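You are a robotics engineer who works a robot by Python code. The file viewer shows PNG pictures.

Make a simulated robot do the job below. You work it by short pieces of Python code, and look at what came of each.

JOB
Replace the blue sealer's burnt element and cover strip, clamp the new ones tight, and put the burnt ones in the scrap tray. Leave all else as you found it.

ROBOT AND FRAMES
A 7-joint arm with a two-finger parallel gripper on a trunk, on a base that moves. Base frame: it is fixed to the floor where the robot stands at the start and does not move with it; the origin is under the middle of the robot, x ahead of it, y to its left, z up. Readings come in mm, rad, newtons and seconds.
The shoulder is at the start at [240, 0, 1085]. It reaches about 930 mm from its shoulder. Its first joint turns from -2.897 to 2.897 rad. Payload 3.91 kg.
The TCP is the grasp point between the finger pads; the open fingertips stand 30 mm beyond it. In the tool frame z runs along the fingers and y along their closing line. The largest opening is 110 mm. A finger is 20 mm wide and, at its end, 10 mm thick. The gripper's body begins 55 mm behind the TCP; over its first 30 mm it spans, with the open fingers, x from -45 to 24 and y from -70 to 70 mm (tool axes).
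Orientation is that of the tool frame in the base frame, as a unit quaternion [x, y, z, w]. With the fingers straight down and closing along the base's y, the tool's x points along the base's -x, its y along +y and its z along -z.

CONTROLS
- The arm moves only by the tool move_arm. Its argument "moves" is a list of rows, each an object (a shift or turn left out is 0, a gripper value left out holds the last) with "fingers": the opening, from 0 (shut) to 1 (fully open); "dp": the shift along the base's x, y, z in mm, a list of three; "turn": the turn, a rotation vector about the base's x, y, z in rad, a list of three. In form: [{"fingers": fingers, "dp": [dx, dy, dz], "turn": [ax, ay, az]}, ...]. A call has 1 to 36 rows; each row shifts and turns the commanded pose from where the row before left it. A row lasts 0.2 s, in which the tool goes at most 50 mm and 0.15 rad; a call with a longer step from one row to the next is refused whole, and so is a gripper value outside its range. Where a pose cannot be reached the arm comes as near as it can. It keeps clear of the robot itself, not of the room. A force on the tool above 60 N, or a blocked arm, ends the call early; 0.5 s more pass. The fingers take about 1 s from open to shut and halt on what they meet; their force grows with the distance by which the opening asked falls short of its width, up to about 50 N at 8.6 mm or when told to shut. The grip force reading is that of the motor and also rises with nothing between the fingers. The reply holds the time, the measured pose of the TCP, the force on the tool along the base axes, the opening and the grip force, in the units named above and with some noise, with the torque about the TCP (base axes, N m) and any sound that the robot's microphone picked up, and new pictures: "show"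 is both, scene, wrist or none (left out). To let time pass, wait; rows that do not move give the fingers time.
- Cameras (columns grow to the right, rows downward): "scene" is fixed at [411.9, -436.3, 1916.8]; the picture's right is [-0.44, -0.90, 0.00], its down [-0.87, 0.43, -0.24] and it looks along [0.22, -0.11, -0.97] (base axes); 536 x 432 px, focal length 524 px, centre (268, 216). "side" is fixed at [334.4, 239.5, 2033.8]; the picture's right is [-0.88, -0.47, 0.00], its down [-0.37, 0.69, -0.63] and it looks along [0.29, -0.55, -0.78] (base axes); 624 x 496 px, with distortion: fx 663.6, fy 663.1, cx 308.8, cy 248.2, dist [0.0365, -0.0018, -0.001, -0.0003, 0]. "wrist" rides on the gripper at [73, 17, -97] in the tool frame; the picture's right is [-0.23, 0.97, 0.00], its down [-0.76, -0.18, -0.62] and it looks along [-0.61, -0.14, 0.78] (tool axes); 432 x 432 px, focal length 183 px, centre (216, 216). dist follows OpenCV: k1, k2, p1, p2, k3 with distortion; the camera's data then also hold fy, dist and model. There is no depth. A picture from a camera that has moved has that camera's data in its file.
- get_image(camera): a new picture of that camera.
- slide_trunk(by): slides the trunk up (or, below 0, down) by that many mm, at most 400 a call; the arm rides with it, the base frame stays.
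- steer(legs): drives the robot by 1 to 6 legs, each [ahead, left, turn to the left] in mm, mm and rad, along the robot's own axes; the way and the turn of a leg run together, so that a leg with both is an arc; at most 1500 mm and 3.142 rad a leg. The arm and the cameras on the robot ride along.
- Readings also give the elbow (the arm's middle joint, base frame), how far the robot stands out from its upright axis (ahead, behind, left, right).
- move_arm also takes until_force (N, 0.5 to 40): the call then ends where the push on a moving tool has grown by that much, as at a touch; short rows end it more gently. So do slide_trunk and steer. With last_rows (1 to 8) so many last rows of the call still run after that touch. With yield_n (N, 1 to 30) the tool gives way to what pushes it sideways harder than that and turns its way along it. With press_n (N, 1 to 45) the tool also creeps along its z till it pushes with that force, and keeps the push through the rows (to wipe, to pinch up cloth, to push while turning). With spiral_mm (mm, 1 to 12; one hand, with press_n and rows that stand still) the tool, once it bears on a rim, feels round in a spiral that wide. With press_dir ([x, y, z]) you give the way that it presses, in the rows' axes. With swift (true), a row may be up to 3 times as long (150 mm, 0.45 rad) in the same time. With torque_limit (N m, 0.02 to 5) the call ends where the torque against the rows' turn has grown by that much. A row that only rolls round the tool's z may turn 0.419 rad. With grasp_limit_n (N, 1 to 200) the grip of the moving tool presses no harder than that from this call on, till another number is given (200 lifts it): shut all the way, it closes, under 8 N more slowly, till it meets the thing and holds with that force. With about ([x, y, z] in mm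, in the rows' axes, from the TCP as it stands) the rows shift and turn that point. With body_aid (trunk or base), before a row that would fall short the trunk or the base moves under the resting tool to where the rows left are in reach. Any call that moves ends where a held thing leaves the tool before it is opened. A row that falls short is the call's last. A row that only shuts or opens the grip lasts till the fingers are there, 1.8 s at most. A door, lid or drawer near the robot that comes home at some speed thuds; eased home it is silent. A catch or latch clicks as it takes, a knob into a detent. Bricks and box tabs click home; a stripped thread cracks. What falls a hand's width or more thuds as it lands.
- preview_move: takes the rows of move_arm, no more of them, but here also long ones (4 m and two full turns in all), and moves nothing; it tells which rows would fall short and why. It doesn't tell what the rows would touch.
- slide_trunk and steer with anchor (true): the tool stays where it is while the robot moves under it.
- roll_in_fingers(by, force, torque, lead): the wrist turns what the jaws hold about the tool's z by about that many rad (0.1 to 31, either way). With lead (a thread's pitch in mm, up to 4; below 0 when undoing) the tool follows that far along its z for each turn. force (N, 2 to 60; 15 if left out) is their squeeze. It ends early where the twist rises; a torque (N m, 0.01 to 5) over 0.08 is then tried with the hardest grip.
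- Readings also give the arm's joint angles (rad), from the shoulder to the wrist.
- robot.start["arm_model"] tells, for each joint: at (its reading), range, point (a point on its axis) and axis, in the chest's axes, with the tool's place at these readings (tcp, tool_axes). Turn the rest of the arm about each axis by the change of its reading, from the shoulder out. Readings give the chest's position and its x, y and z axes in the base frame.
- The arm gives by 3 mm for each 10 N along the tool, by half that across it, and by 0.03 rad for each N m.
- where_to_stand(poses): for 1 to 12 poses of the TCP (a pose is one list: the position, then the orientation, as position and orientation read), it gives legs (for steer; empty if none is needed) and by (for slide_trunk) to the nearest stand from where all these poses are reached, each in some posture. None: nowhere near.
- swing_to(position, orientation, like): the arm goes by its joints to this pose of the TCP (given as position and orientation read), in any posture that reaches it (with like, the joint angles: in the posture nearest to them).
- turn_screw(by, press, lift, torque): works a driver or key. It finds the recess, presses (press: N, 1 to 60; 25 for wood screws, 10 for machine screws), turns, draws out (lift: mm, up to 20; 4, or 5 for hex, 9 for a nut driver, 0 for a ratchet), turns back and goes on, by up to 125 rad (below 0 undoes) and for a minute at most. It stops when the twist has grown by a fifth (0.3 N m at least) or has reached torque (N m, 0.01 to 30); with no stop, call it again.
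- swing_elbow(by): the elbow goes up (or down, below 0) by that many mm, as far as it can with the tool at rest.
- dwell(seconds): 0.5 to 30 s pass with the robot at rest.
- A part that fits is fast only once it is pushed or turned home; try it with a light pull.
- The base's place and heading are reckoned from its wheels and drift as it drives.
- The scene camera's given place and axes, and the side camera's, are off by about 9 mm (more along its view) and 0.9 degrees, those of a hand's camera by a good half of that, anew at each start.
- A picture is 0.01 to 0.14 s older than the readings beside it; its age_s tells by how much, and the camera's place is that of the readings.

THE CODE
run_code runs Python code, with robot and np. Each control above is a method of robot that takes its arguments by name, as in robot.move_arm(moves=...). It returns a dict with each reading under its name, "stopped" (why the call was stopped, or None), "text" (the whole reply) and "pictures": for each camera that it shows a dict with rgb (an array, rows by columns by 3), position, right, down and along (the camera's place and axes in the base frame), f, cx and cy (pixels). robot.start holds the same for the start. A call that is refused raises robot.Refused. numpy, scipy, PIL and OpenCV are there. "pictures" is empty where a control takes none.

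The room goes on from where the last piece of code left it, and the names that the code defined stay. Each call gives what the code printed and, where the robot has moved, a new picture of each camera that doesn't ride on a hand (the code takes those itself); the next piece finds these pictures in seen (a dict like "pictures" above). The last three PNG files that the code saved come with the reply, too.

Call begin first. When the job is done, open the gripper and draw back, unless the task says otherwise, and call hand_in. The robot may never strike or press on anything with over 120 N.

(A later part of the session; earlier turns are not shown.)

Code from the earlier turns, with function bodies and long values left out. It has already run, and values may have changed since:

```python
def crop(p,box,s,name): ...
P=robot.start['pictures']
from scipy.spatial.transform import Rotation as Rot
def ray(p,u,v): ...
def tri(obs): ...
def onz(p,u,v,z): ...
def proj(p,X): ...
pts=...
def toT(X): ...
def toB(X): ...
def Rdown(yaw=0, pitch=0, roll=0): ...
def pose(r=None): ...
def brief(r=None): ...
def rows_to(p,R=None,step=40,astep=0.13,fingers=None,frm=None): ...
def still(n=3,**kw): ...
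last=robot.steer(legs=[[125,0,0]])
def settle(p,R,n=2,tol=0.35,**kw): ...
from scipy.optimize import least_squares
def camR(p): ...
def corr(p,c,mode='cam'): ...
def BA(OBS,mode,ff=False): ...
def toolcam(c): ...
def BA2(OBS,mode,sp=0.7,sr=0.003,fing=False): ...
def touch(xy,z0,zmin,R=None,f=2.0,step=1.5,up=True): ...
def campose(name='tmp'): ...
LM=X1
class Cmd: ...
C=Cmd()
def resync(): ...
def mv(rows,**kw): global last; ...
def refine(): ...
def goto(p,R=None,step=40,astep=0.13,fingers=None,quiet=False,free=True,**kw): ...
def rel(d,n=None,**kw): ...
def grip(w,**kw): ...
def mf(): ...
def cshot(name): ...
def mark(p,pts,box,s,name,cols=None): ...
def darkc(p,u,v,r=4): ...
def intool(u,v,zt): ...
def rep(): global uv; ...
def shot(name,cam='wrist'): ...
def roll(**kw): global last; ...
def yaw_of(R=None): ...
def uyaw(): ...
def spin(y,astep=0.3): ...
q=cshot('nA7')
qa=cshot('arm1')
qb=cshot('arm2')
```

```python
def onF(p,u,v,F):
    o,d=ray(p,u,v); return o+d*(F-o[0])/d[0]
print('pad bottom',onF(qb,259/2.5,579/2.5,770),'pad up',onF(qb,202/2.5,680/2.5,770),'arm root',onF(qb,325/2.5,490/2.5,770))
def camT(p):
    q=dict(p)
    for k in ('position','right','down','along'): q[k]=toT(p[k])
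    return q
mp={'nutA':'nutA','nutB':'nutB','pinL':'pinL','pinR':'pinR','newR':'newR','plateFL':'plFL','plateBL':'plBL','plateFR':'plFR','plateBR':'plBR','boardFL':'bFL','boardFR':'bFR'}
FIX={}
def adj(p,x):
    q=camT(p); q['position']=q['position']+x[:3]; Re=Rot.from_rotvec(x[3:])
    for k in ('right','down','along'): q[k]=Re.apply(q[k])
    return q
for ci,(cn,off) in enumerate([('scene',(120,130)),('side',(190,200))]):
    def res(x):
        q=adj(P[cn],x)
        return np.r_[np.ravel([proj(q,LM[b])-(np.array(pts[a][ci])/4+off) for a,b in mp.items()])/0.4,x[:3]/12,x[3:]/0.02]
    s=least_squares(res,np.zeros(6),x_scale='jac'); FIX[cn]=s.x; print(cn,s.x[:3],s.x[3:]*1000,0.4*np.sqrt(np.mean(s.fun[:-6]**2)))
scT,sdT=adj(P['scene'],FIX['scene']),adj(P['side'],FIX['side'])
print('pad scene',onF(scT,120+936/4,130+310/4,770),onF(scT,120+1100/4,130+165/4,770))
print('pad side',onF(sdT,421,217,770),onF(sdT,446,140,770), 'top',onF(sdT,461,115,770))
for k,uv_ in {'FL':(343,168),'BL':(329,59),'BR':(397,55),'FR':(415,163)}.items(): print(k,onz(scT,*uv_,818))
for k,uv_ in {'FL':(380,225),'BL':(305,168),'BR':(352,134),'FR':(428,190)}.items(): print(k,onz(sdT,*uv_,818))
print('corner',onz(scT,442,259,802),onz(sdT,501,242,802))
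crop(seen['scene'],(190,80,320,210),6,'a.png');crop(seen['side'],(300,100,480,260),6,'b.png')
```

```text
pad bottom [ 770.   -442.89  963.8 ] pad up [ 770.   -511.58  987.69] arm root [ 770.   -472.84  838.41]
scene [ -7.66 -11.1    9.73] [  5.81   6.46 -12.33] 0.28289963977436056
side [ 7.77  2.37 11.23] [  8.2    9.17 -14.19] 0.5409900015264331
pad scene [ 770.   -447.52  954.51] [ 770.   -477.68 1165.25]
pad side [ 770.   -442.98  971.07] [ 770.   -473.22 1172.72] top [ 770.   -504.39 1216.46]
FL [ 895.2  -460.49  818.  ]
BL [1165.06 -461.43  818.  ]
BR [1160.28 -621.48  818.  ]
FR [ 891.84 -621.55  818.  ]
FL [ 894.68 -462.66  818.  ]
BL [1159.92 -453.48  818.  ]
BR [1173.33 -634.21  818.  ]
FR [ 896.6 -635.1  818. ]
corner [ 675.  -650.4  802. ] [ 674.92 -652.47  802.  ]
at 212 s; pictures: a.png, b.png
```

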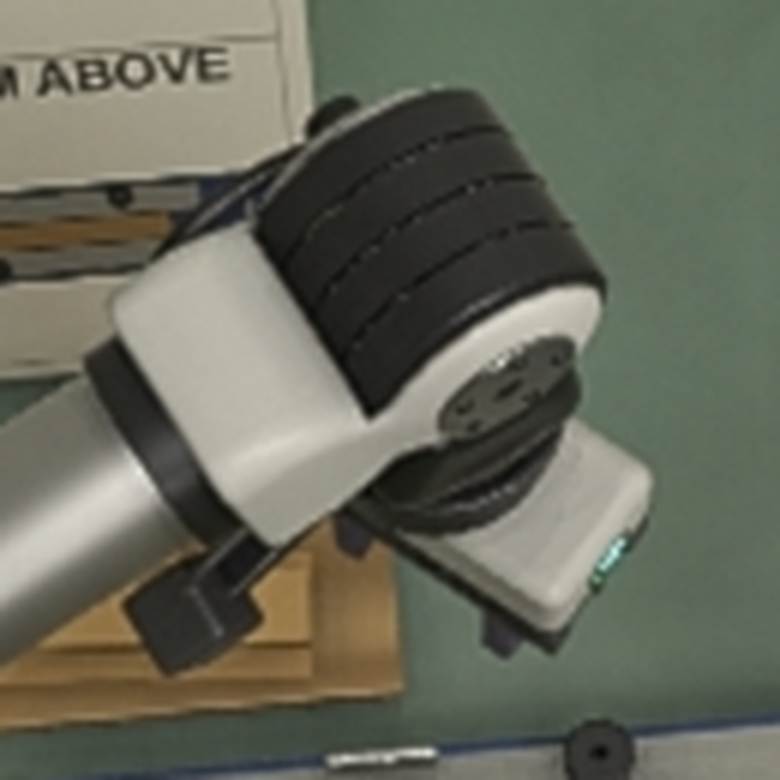

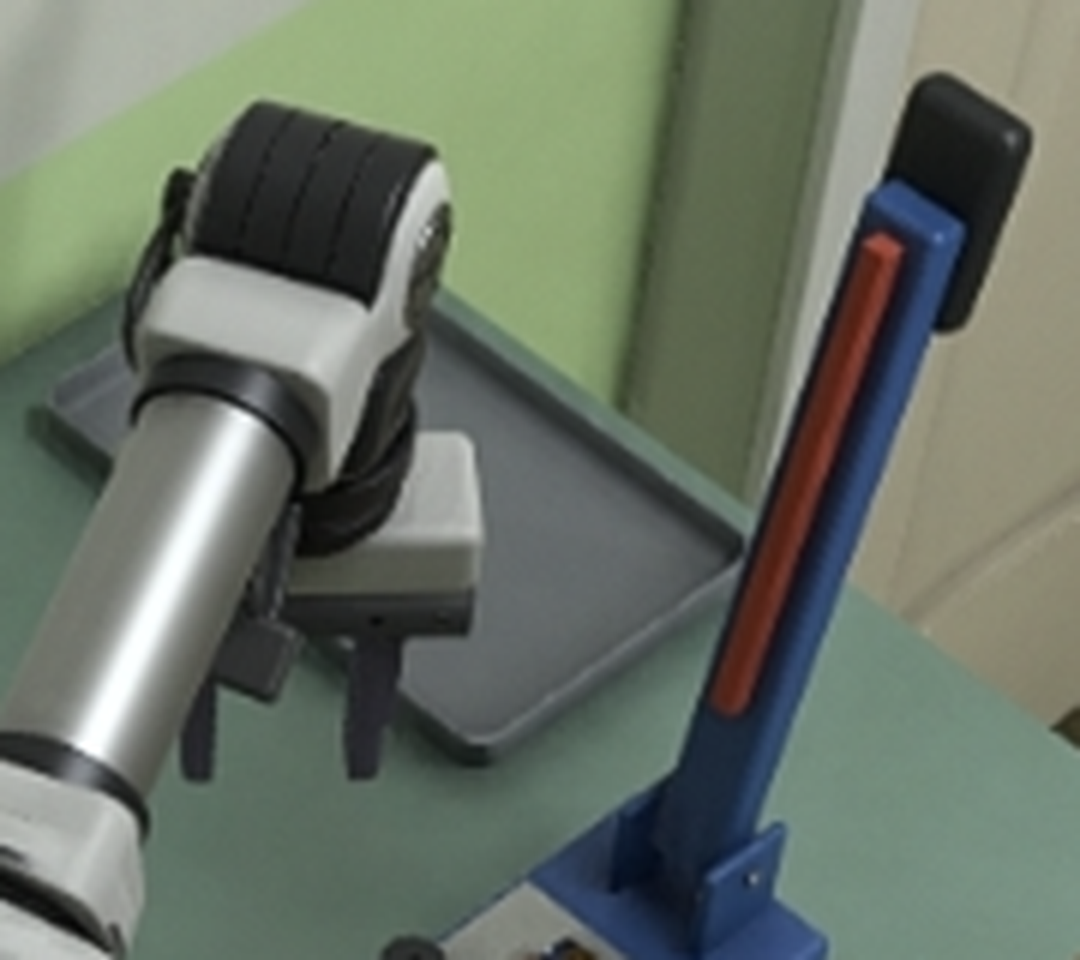

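```python
goto([803.7,-330.5,960],Rdown(0),quiet=True); goto([803.7,-330.5,920],Rdown(0))
goto([803.7,-330.5,903.8],Rdown(),step=3,until_force=3)
q=cshot('nB'); uv=(215.6,190.3); rep()
mark(q,[LM['nutB'],q['tcp2']+q['R2'].apply([0,0,22.3])],(140,110,300,240),6,'a.png',[(255,0,0),(0,255,0)])
```

```text
t 214.8 T [ 805.22 -334.6   919.8 ] rot [0.0, 0.0, 0.002] F [-0.09  0.5  -0.4 ] M [ 0.02 -0.02  0.  ] grip 43.3 0.0 stop None {}
   cmd [ 803.99 -331.17  920.05] [0.0, 0.0, -0.0]
t 216.8 T [ 803.93 -330.8   902.5 ] rot [0.002, 0.0, 0.002] F [ 0.17 -0.15 -0.5 ] M [ 0.01 -0.01  0.  ] grip 43.3 0.1 stop None {}
   cmd [ 803.77 -330.53  903.62] [0.0, 0.0, -0.0]
cmd [ 803.77 -330.53  903.62] read [ 803.93 -330.8   902.5 ] cam [ 804.47 -330.68  902.61] nut in tool [-1.6   0.21] [-0.822, 1.702, 1.592, 2.133, 1.47, 1.485, 1.857] [ 305.94 -242.82 1089.7 ]
at 217 s; pictures: scene, side, a.png
```

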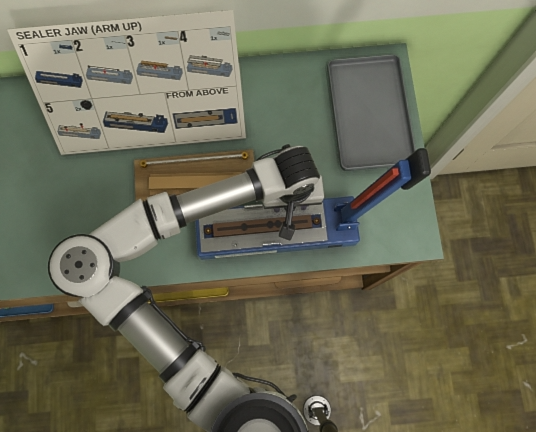

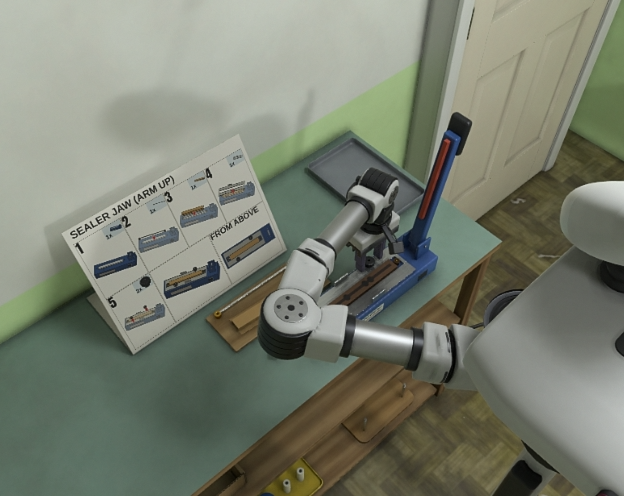

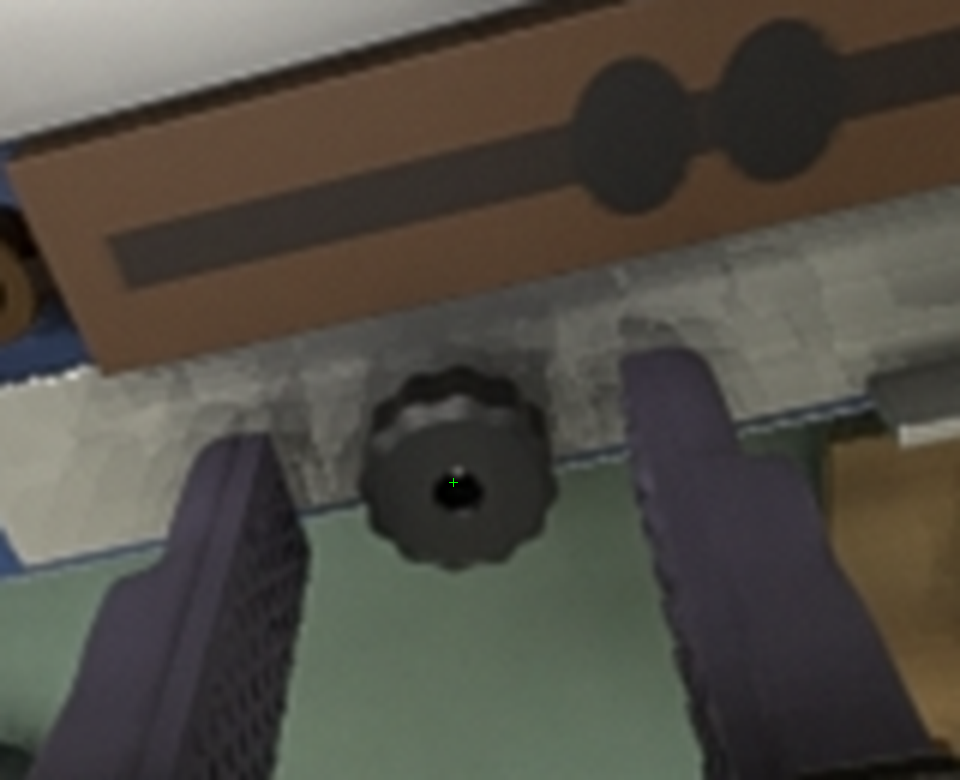

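```python
rel([0.6,0,0.9]); still(3); rep()
roll(by=-1.3,force=25,torque=1.0,lead=-1.0); brief()
p=shot('sc','scene'); crop(p,(250,130,400,260),6,'a.png'); p=shot('sd','side'); crop(p,(320,150,470,300),6,'b.png')
```

```text
cmd [ 804.37 -330.53  904.52] read [ 804.64 -330.42  903.7 ] cam [ 805.02 -333.13  904.89] nut in tool [-0.1  1.5] [-0.819, 1.703, 1.59, 2.129, 1.468, 1.487, 1.857] [ 305.94 -242.82 1089.7 ]
time: 225.0
position: [627.0, -601.9, 904.0]
orientation: [-0.446, 0.895, 0.001, 0.001]
contact_force: [-0.3, 0.6, 0.6]
mean force: [0.06, 0.08, 0.24]
ft_torque: [0.0, 0.0, 0.0]
grip_width: 39.0
grasp_force: 0.0
joint angles: [-0.819, 1.801, 1.646, 2.133, 1.414, 1.391, 0.572]
elbow: [619.3, -245.2, 1171.9]
trunk travel left (down, up): [-604.0, 78.0]
robot x, y, heading: [64.3, -287.1, -0.355]
stands out: [698.0, 340.0, 340.0, 340.0]
chest position: [195.3, -337.1, 1089.8]
chest axes: [[0.937, -0.3493, 0.0], [0.3493, 0.937, 0.0], [0.0, 0.0, 1.0]]
fingers rolled: -1.292
strokes: 2
t 225.0 T [ 804.22 -329.62  904.  ] rot [0.003, -0.002, 1.301] F [-0.5   0.45  0.6 ] M [0. 0. 0.] grip 39.0 0.0 stop None {}
at 225 s; pictures: scene, side, a.png, b.png
```

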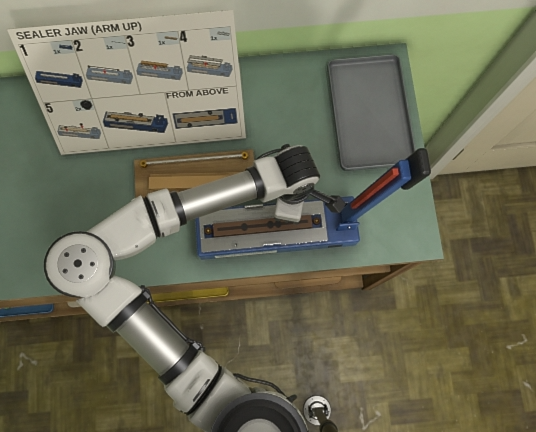

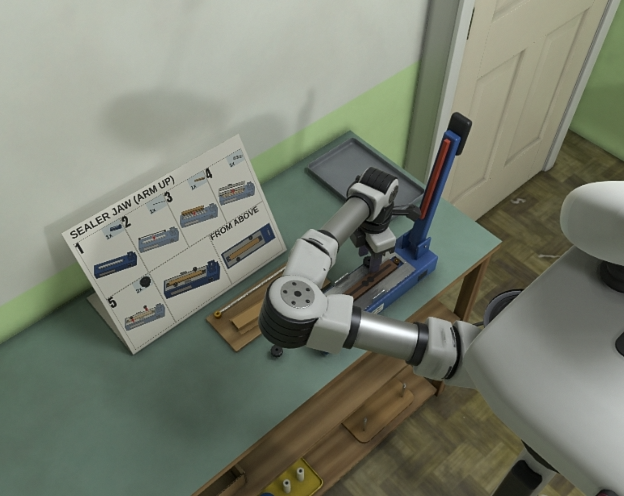

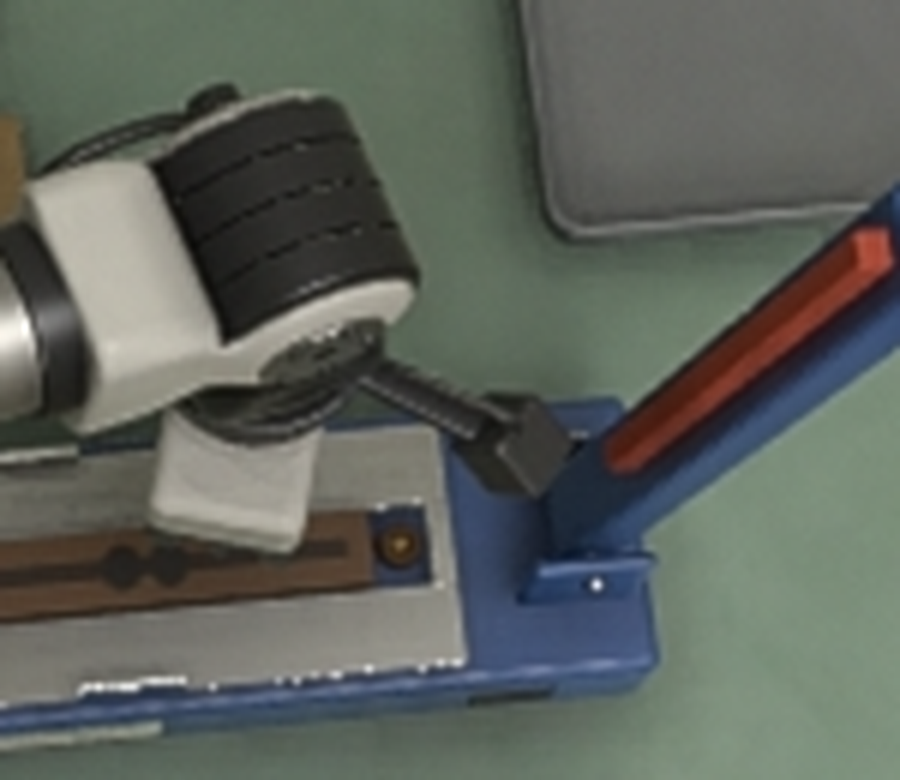

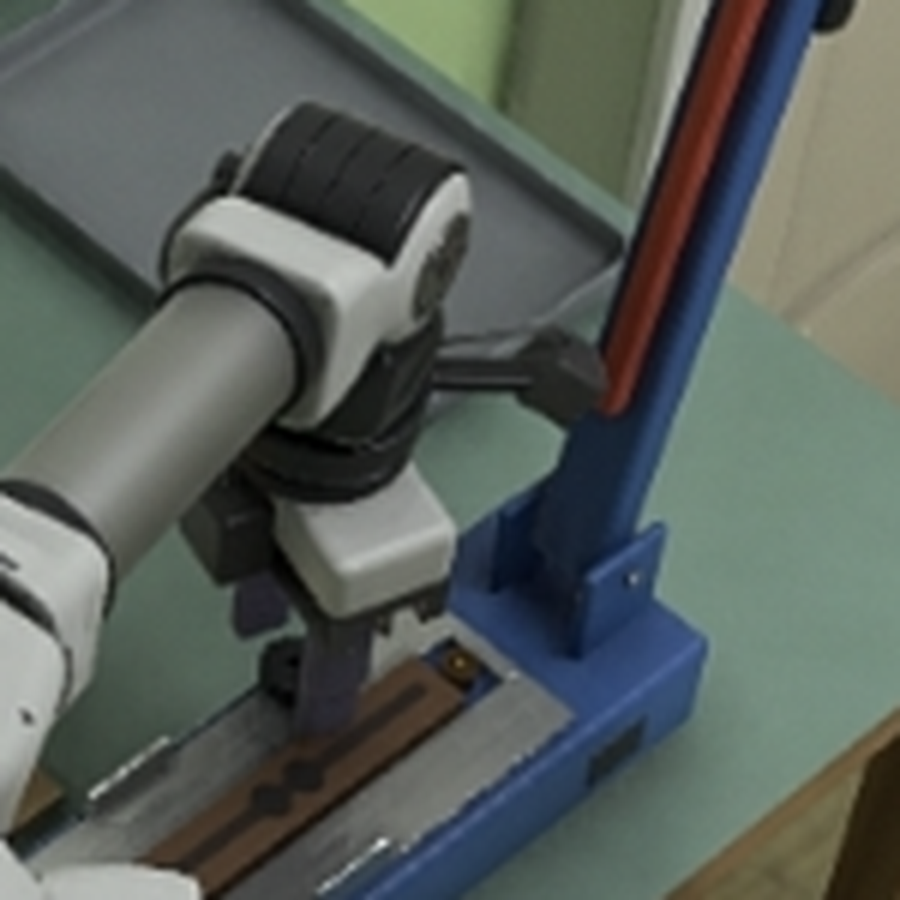

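```python
for a,b in [((573,450),(607,375)),((538,497),(598,395)),((535,398),(555,328))]:
    X,e=tri([(scT,250+a[0]/6,130+a[1]/6),(sdT,320+b[0]/6,150+b[1]/6)]); print(X,e,np.hypot(*(X[:2]-C.p[:2])))
print(tri([(scT,250+620/6,130+465/6),(sdT,320+612/6,150+408/6)]),tri([(scT,250+868/6,130+245/6),(sdT,300+875/6,100+245/6)]))
# slow sweep with open fingers through the nearest point
r=mv([{'turn':[0,0,0.05]}]*14,until_force=2.5); brief()
p=shot('sc','scene'); crop(p,(250,130,400,260),6,'a.png')
```

```text
[ 760.85 -423.32 1009.58] [2.06, 2.06] 102.9742411530356
[ 748.31 -408.11 1019.4 ] [1.42, 1.42] 96.13375874298299
[ 773.86 -409.63 1031.9 ] [0.21, 0.21] 85.28843686446807
(array([ 766.66, -443.15,  970.36]), [0.39, 0.39]) (array([ 770.86, -476.26, 1167.64]), [0.94, 0.94])
t 228.2 T [ 804.23 -329.93  904.4 ] rot [0.003, -0.004, 1.996] F [-0.46  0.89  0.  ] M [ 0.03 -0.04  0.  ] grip 39.0 0.1 stop None {}
at 228 s; pictures: scene, side, a.png
```

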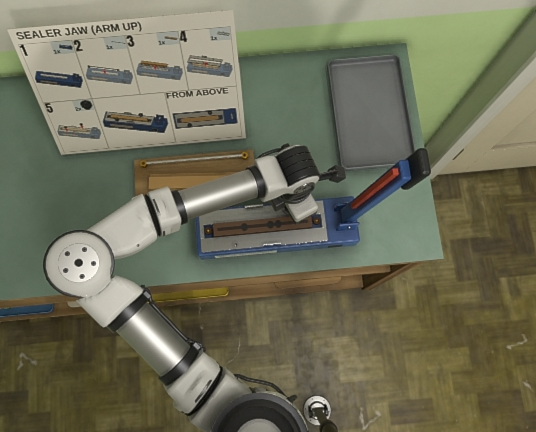

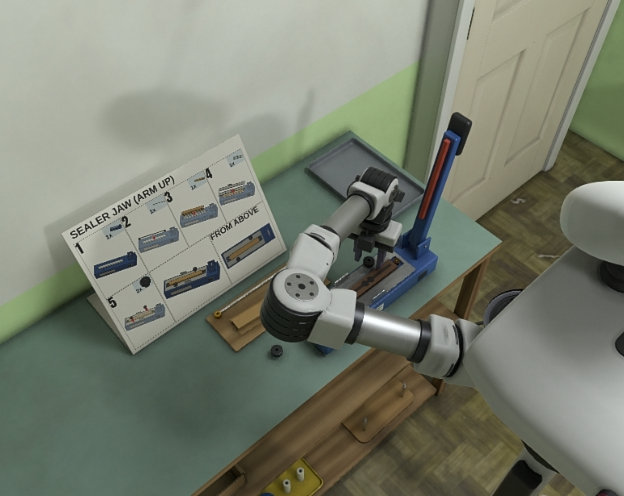

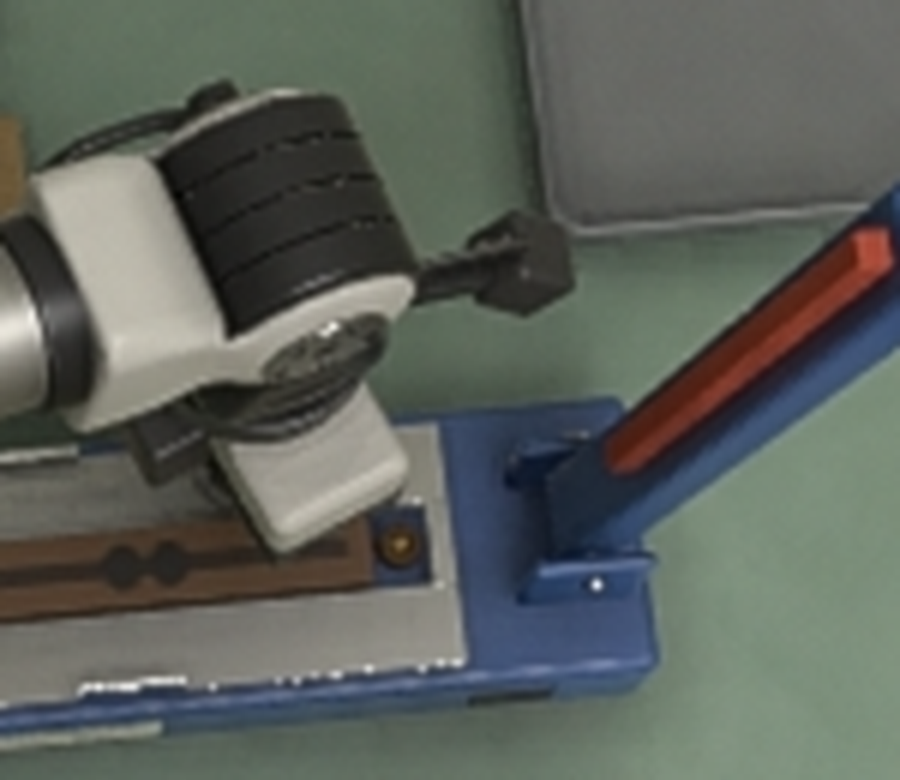

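```python
uv=(215.6,190.3); rep()
for i in range(3):
    r=roll(by=-25,force=20,torque=1.0,lead=-1.0); brief(); rep()
    if r['stopped']: break
    goto(C.p,Rdown(yaw_of()),quiet=True)
q=cshot('nB2'); mark(q,[],(140,110,300,240),5,'a.png')
```

```text
cmd [ 804.27 -329.94  904.65] read [ 804.23 -329.93  904.4 ] cam [ 804.84 -329.2   904.59] nut in tool [-0.44  0.97] [-0.813, 1.848, 1.672, 2.129, 1.382, 1.346, -0.117] [ 305.44 -241.84 1089.8 ]
time: 300.9
position: [628.2, -604.4, 906.9]
orientation: [0.851, 0.525, -0.008, 0.003]
contact_force: [0.5, 0.6, -0.3]
mean force: [-0.02, -0.02, -0.07]
ft_torque: [-0.01, 0.01, -0.01]
grip_width: 38.8
grasp_force: 0.1
joint angles: [-0.77, 2.136, 1.84, 2.129, 1.168, 1.063, -2.637]
elbow: [583.5, -278.8, 1272.8]
trunk travel left (down, up): [-601.0, 81.0]
robot x, y, heading: [64.3, -287.1, -0.355]
stands out: [696.0, 340.0, 340.0, 340.0]
chest position: [196.5, -337.1, 1085.8]
chest axes: [[0.937, -0.3493, 0.0], [0.3493, 0.937, 0.0], [0.0, 0.0, 1.0]]
fingers rolled: -18.326
strokes: 7
t 300.9 T [ 806.25 -331.5   906.9 ] rot [-0.016, -0.01, -1.66] F [ 0.24  0.74 -0.3 ] M [-0.01  0.01 -0.01] grip 38.8 0.1 stop None {}
cmd [ 805.58 -330.23  906.97] read [ 806.25 -331.5   906.9 ] cam [ 804.9  -328.97  907.03] nut in tool [0.44 0.39] [-0.77, 2.136, 1.84, 2.129, 1.168, 1.063, -2.637] [ 306.56 -241.4  1085.8 ]
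time: 331.0
position: [627.6, -602.5, 913.0]
orientation: [0.849, 0.529, -0.005, 0.0]
contact_force: [-0.1, 0.1, -0.7]
ft_torque: [0.0, 0.01, 0.01]
grip_width: 25.1
grasp_force: 18.2
joint angles: [-0.799, 2.049, 1.761, 2.128, 1.23, 1.169, -2.684]
elbow: [598.0, -267.3, 1248.1]
trunk travel left (down, up): [-602.0, 81.0]
robot x, y, heading: [64.3, -287.1, -0.355]
stands out: [696.0, 340.0, 340.0, 340.0]
chest position: [195.7, -336.6, 1086.6]
chest axes: [[0.937, -0.3493, 0.0], [0.3493, 0.937, 0.0], [0.0, 0.0, 1.0]]
fingers rolled: -6.283
strokes: 3
stopped: it has come off its thread and is still held
t 331.0 T [ 805.   -329.95  913.  ] rot [-0.011, -0.002, -1.651] F [-0.13  0.06 -0.7 ] M [-0.    0.01  0.01] grip 25.1 18.2 stop it has come off its thread and is still held {}
cmd [ 805.35 -329.96  912.78] read [ 805.   -329.95  913.  ] cam [ 805.7  -329.96  912.55] nut in tool [0.51 0.44] [-0.799, 2.049, 1.761, 2.128, 1.23, 1.169, -2.684] [ 305.63 -241.22 1086.6 ]
at 331 s; pictures: scene, side, a.png
```

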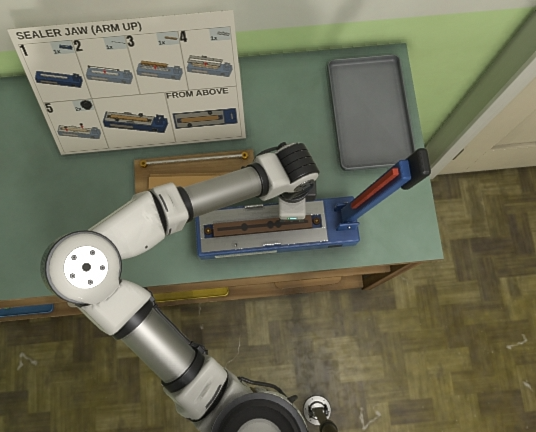

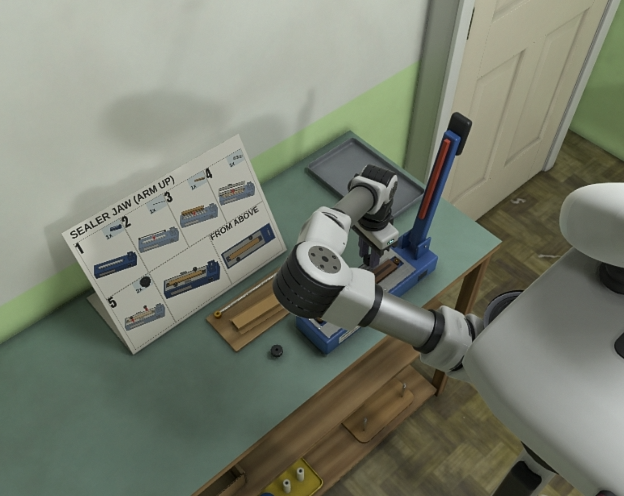

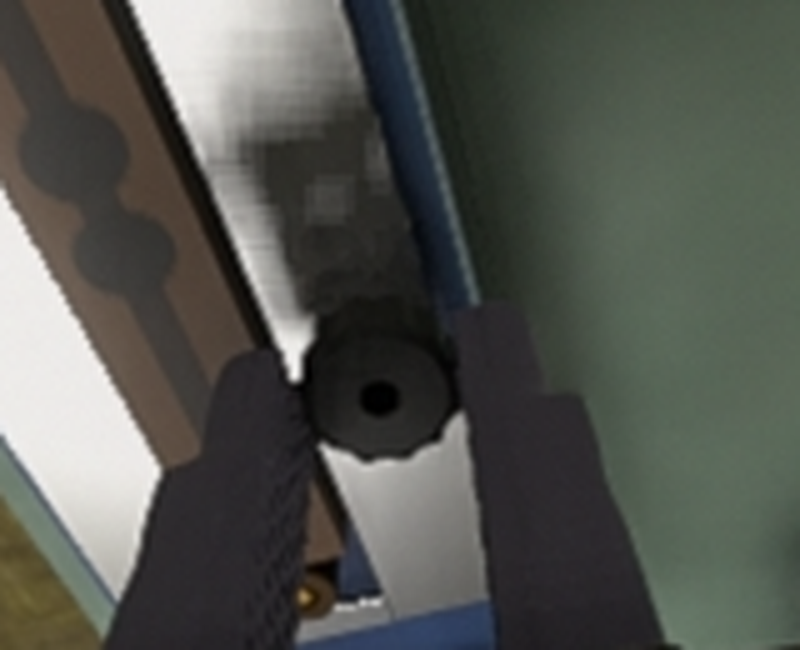

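```python
r=rel([0,0,16],8,until_force=6); brief()
rel([0,0,30]); 
goto([790,-200,965],Rdown(yaw_of()),quiet=True); spin(0); print(last['joint angles'],toT(last['elbow']))
goto([735,-60,950],Rdown(0),quiet=True); goto([735,-60,860],Rdown(0),step=20); print(last['joint angles'],toT(last['elbow']))
r=rel([0,0,-25],25,until_force=2); brief(); print(mf(),C.p)
q=cshot('nB3'); mark(q,[],(100,60,340,260),4,'a.png')
```

```text
t 332.9 T [ 804.48 -332.2   929.4 ] rot [-0.011, -0.002, -1.651] F [ 0.26 -0.65 -0.7 ] M [-0.04 -0.01  0.02] grip 24.4 47.9 stop None {}
[-1.176, 1.63, 1.363, 2.183, 1.401, 1.709, 2.135] [ 568.3    80.07 1115.6 ]
t 343.2 T [732.83 -59.46 860.4 ] rot [0.002, 0.0, 0.002] F [ 0.09  0.04 -0.1 ] M [-0.04  0.   -0.02] grip 24.4 47.7 stop None {}
   cmd [734.7  -59.97 860.26] [0.0, -0.0, 0.0]
[-1.606, 1.508, 1.613, 2.248, 1.648, 1.578, 2.517] [ 422.82  121.23 1063.2 ]
t 347.0 T [734.46 -59.24 844.2 ] rot [0.002, 0.002, 0.002] F [-0.43  0.26  0.  ] M [0.01 0.01 0.  ] grip 24.4 47.6 stop stopped in row 17: the force on the tool changed by as much as was asked; the commanded pose now lies on the row's line, as far along as the tool got {}
[ 0.01  0.12 -0.04] [734.6  -59.42 844.81]
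at 348 s; pictures: scene, side, a.png
```

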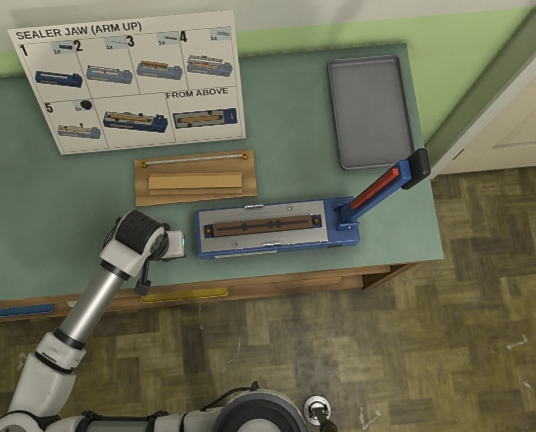

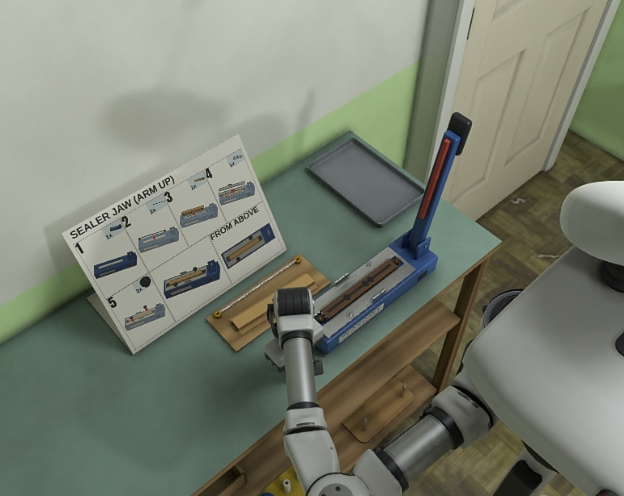

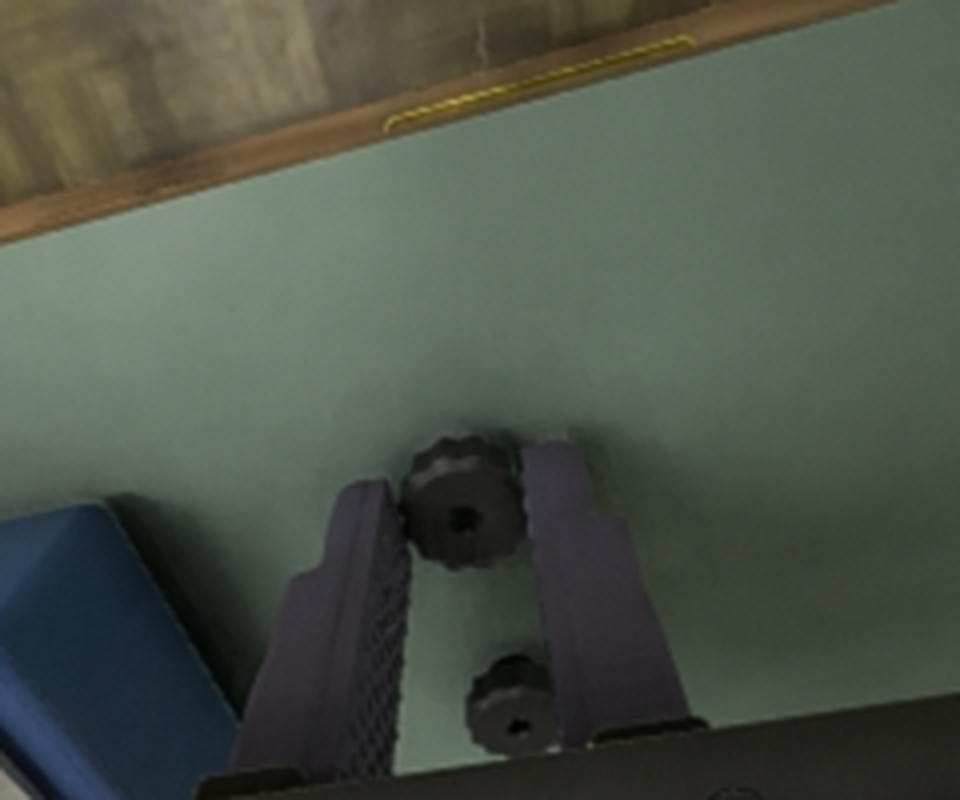

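```python
rel([0,0,-0.7]); grip(44); NUTB_PARK=C.p.copy(); q=cshot('nB4')
goto([735,-60,950],Rdown(0),step=15,quiet=True)
goto([770.3,-200,960],Rdown(0.8),quiet=True,fingers=1.0)
goto([770.3,-270.3,950],Rdown(np.pi/2)); qa=cshot('pl1'); mark(qa,[LM[k] for k in ('tFL','tFR','tBL','tBR')],(0,0,432,290),3,'a.png')
goto([770.3,-270.3,915],Rdown(np.pi/2),step=15); qb=cshot('pl2'); mark(qb,[LM[k] for k in ('tFL','tFR','tBL','tBR')],(0,0,432,290),3,'b.png')
```

```text
t 356.8 T [ 771.43 -270.53  948.9 ] rot [0.003, -0.006, 1.57] F [1.06 0.31 0.5 ] M [0.01 0.   0.  ] grip 109.9 0.1 stop None {}
   cmd [ 770.48 -270.27  949.76] [0.001, -0.001, 1.57]
t 358.2 T [ 770.02 -270.76  913.6 ] rot [0.003, -0.004, 1.567] F [ 0.17 -0.15  0.2 ] M [ 0.04 -0.01  0.  ] grip 109.9 0.1 stop None {}
   cmd [ 770.2  -270.3   914.84] [0.001, -0.001, 1.57]
at 358 s; pictures: scene, side, a.png, b.png
```

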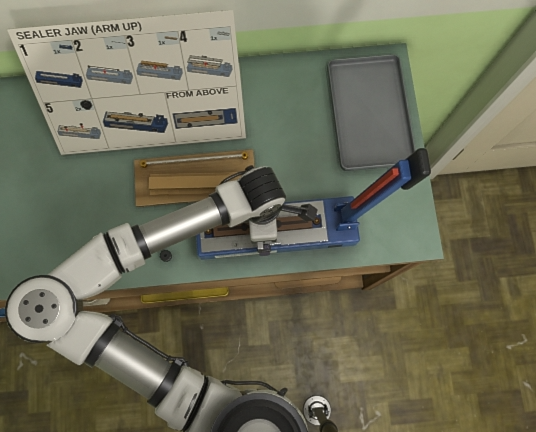

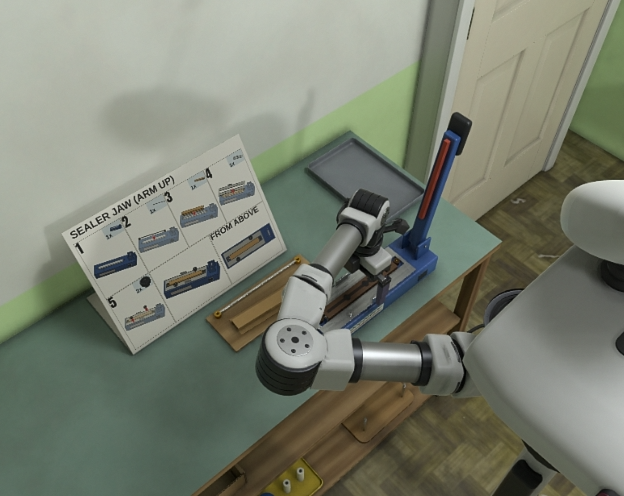

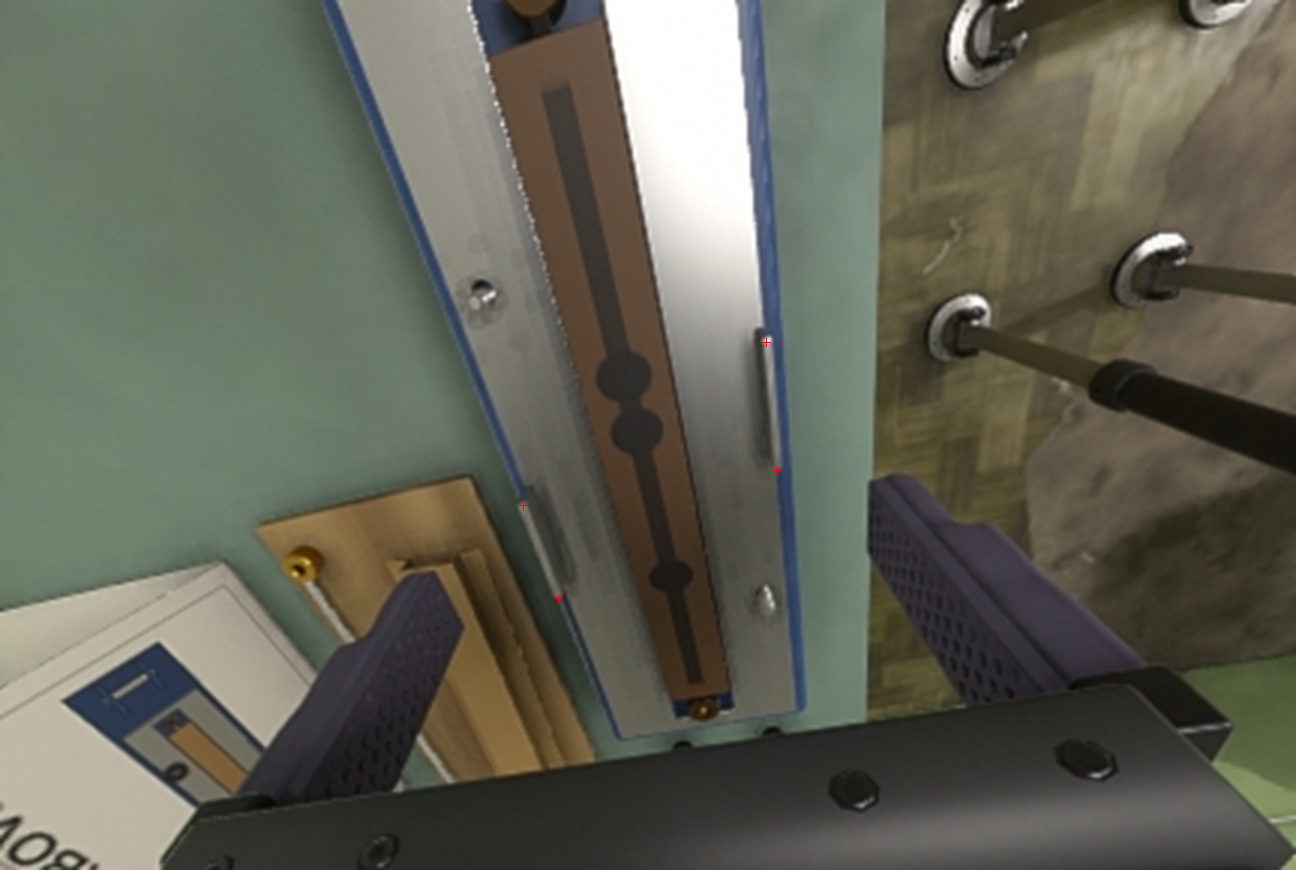

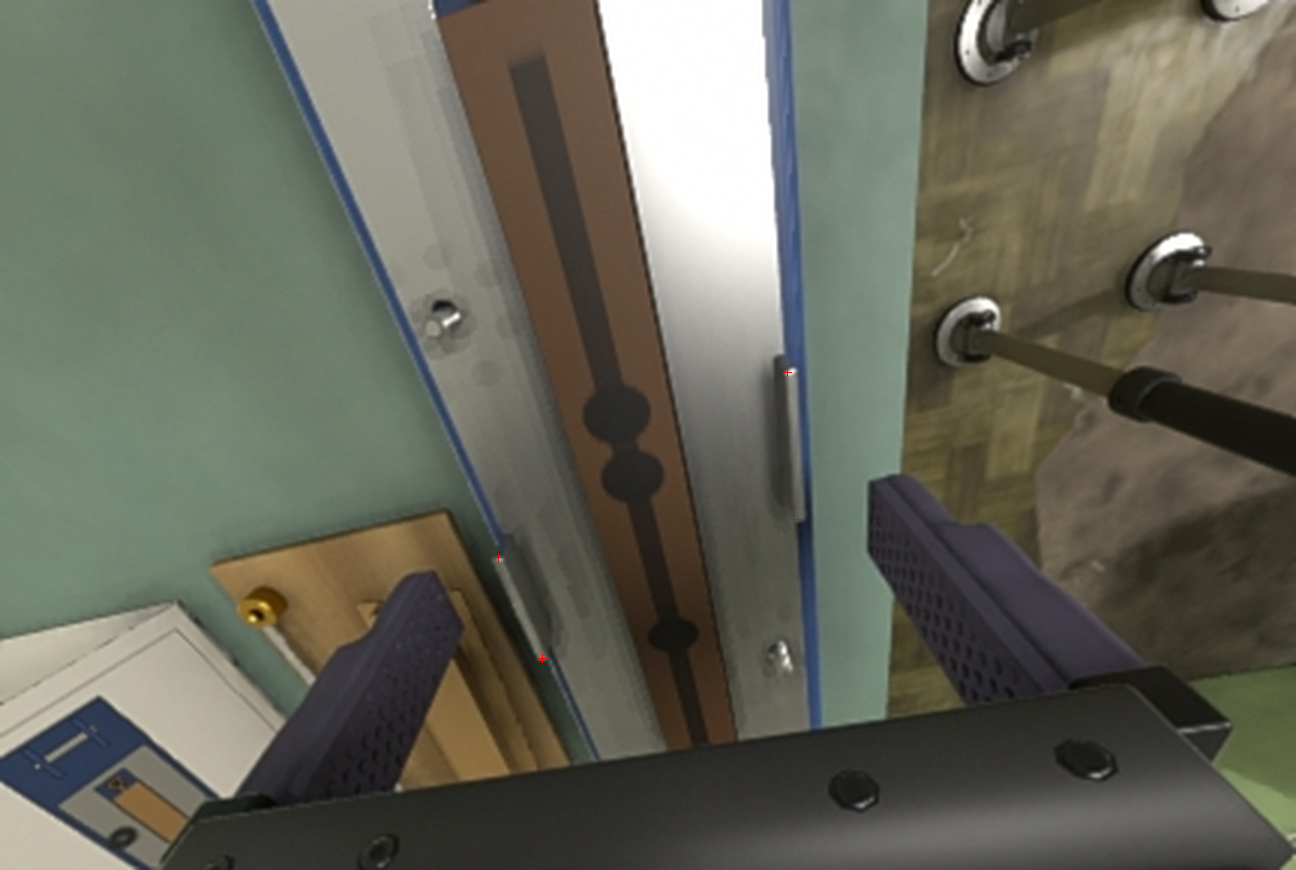

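```python
grip(98)
goto([770.3,-270.3,895],Rdown(np.pi/2),step=3,until_force=3)
qa=cshot('pl3'); mark(qa,[],(0,0,432,290),3,'a.png')
grip(0,grasp_limit_n=20); still(3); brief(); print(mf())
qb=cshot('pl4'); mark(qb,[],(0,0,432,290),3,'b.png')
```

```text
t 361.8 T [ 770.2  -271.23  894.7 ] rot [-0.001, 0.004, 1.567] F [ 0.91  0.14 -0.2 ] M [ 0.   -0.01  0.01] grip 98.1 0.1 stop None {}
   cmd [ 770.31 -270.43  895.08] [-0.0, 0.001, 1.57]
t 364.4 T [ 770.2  -271.23  894.7 ] rot [-0.001, 0.004, 1.567] F [ 0.45 -0.04 -0.1 ] M [0.01 0.   0.02] grip 85.5 18.6 stop None {}
[-0.3   0.17  0.36]
at 365 s; pictures: scene, side, a.png, b.png
```

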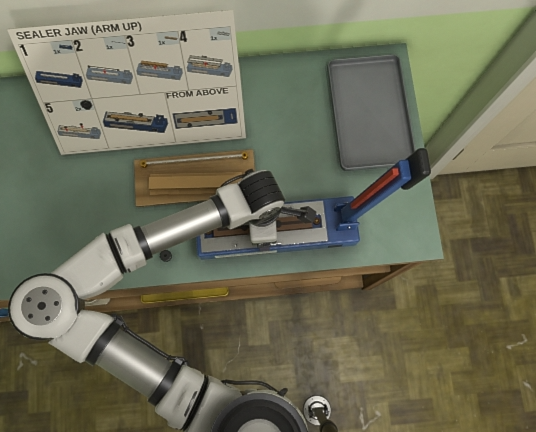

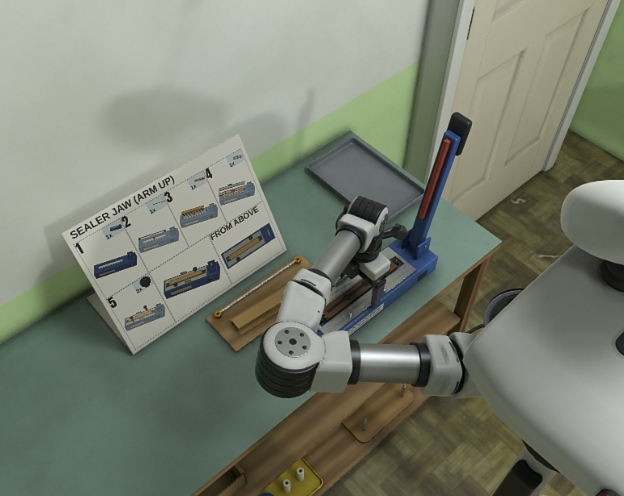

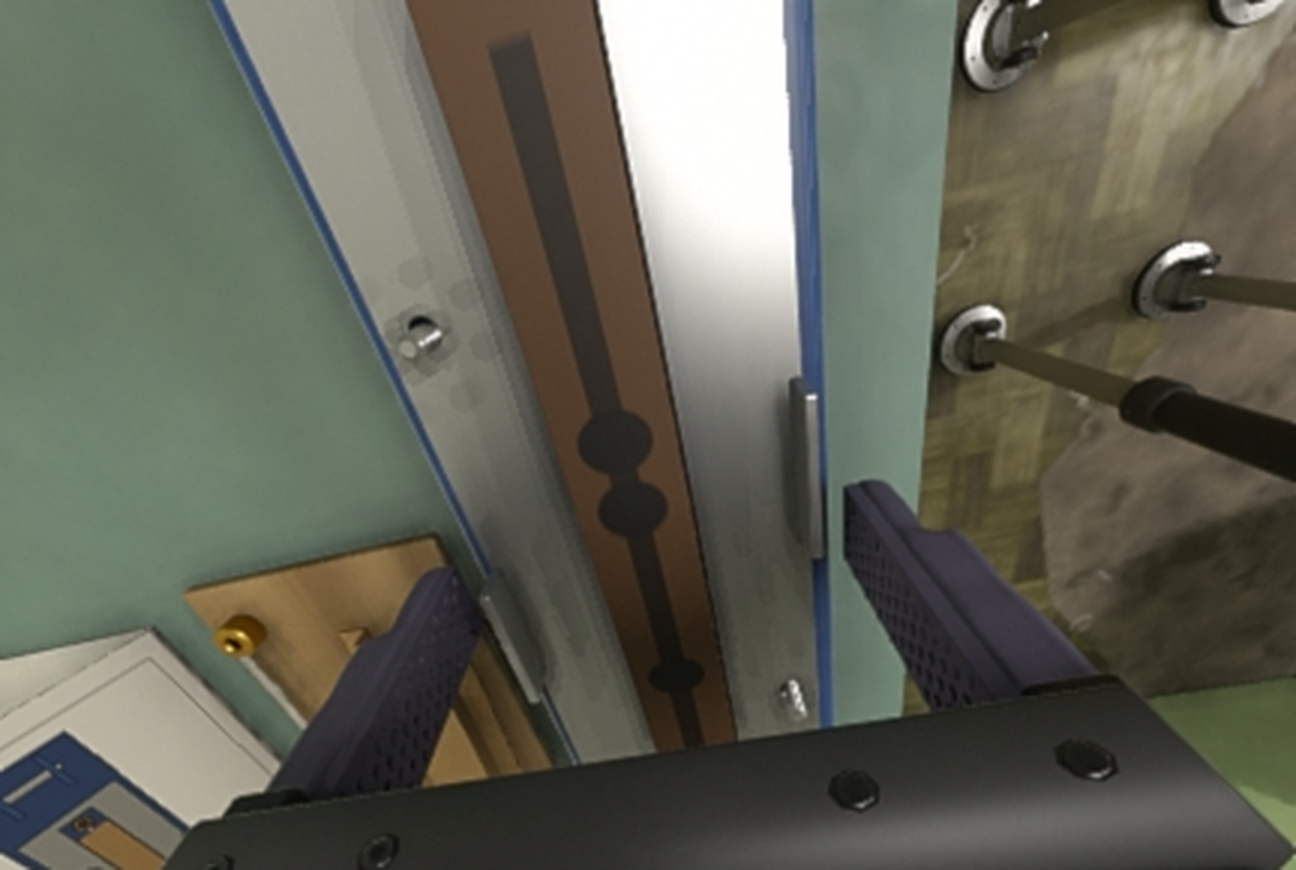

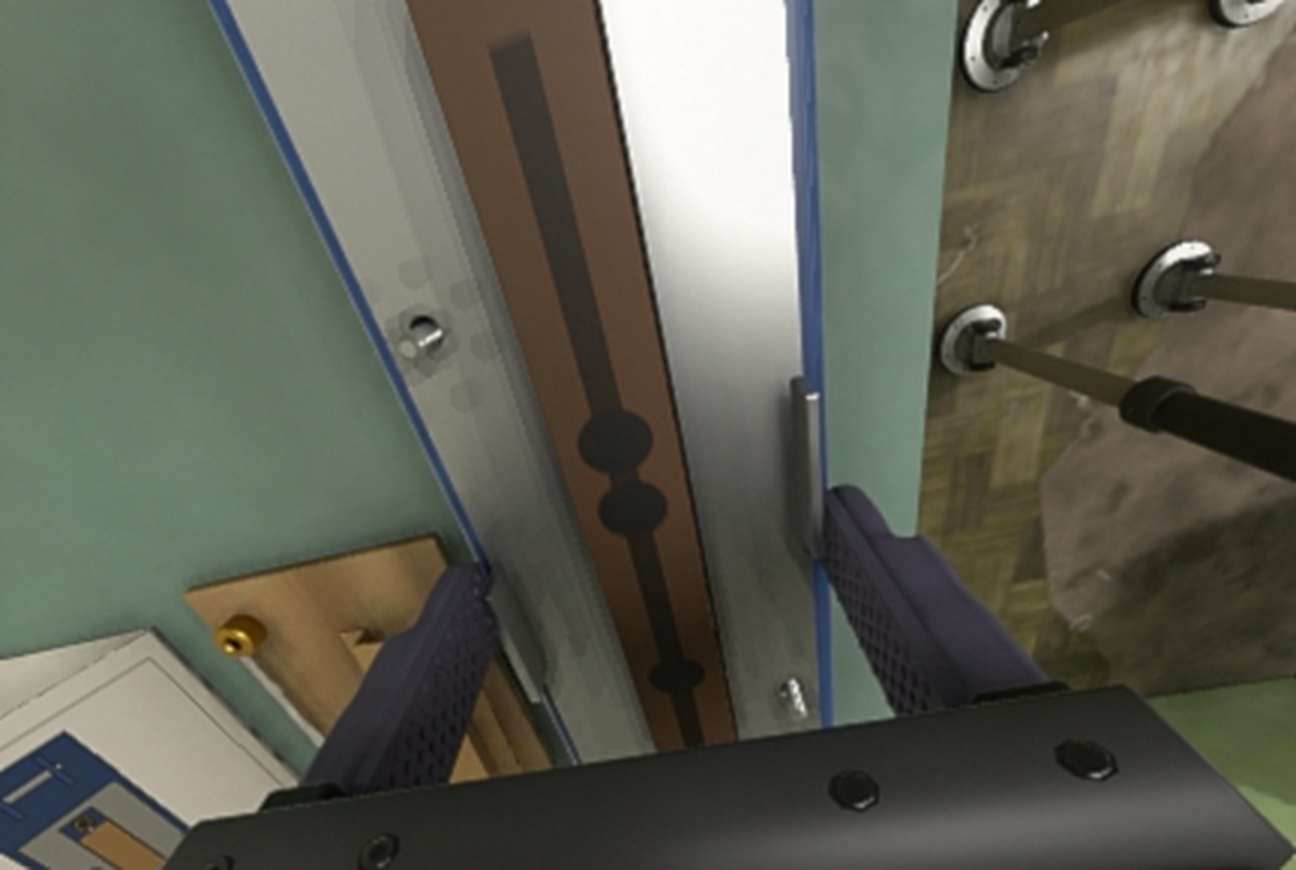

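```python
PL_PICK=(C.p.copy(),C.R)
for i,dz in enumerate((7,7,8)):
    r=rel([0,0,dz],7,until_force=5); print(mf()); brief(); q=cshot(f'plup{i}')
    if r['stopped']: break
mark(q,[],(0,0,432,290),3,'a.png')
p=shot('sd','side'); crop(p,(280,220,450,370),6,'b.png')
```

```text
[ 0.13  0.59 -0.09]
t 367.5 T [ 769.27 -272.13  894.5 ] rot [-0.001, 0.004, 1.567] F [0.15 0.17 0.6 ] M [ 0.03  0.01 -0.03] grip 85.5 18.7 stop None {}
at 368 s; pictures: scene, side, a.png, b.png
```

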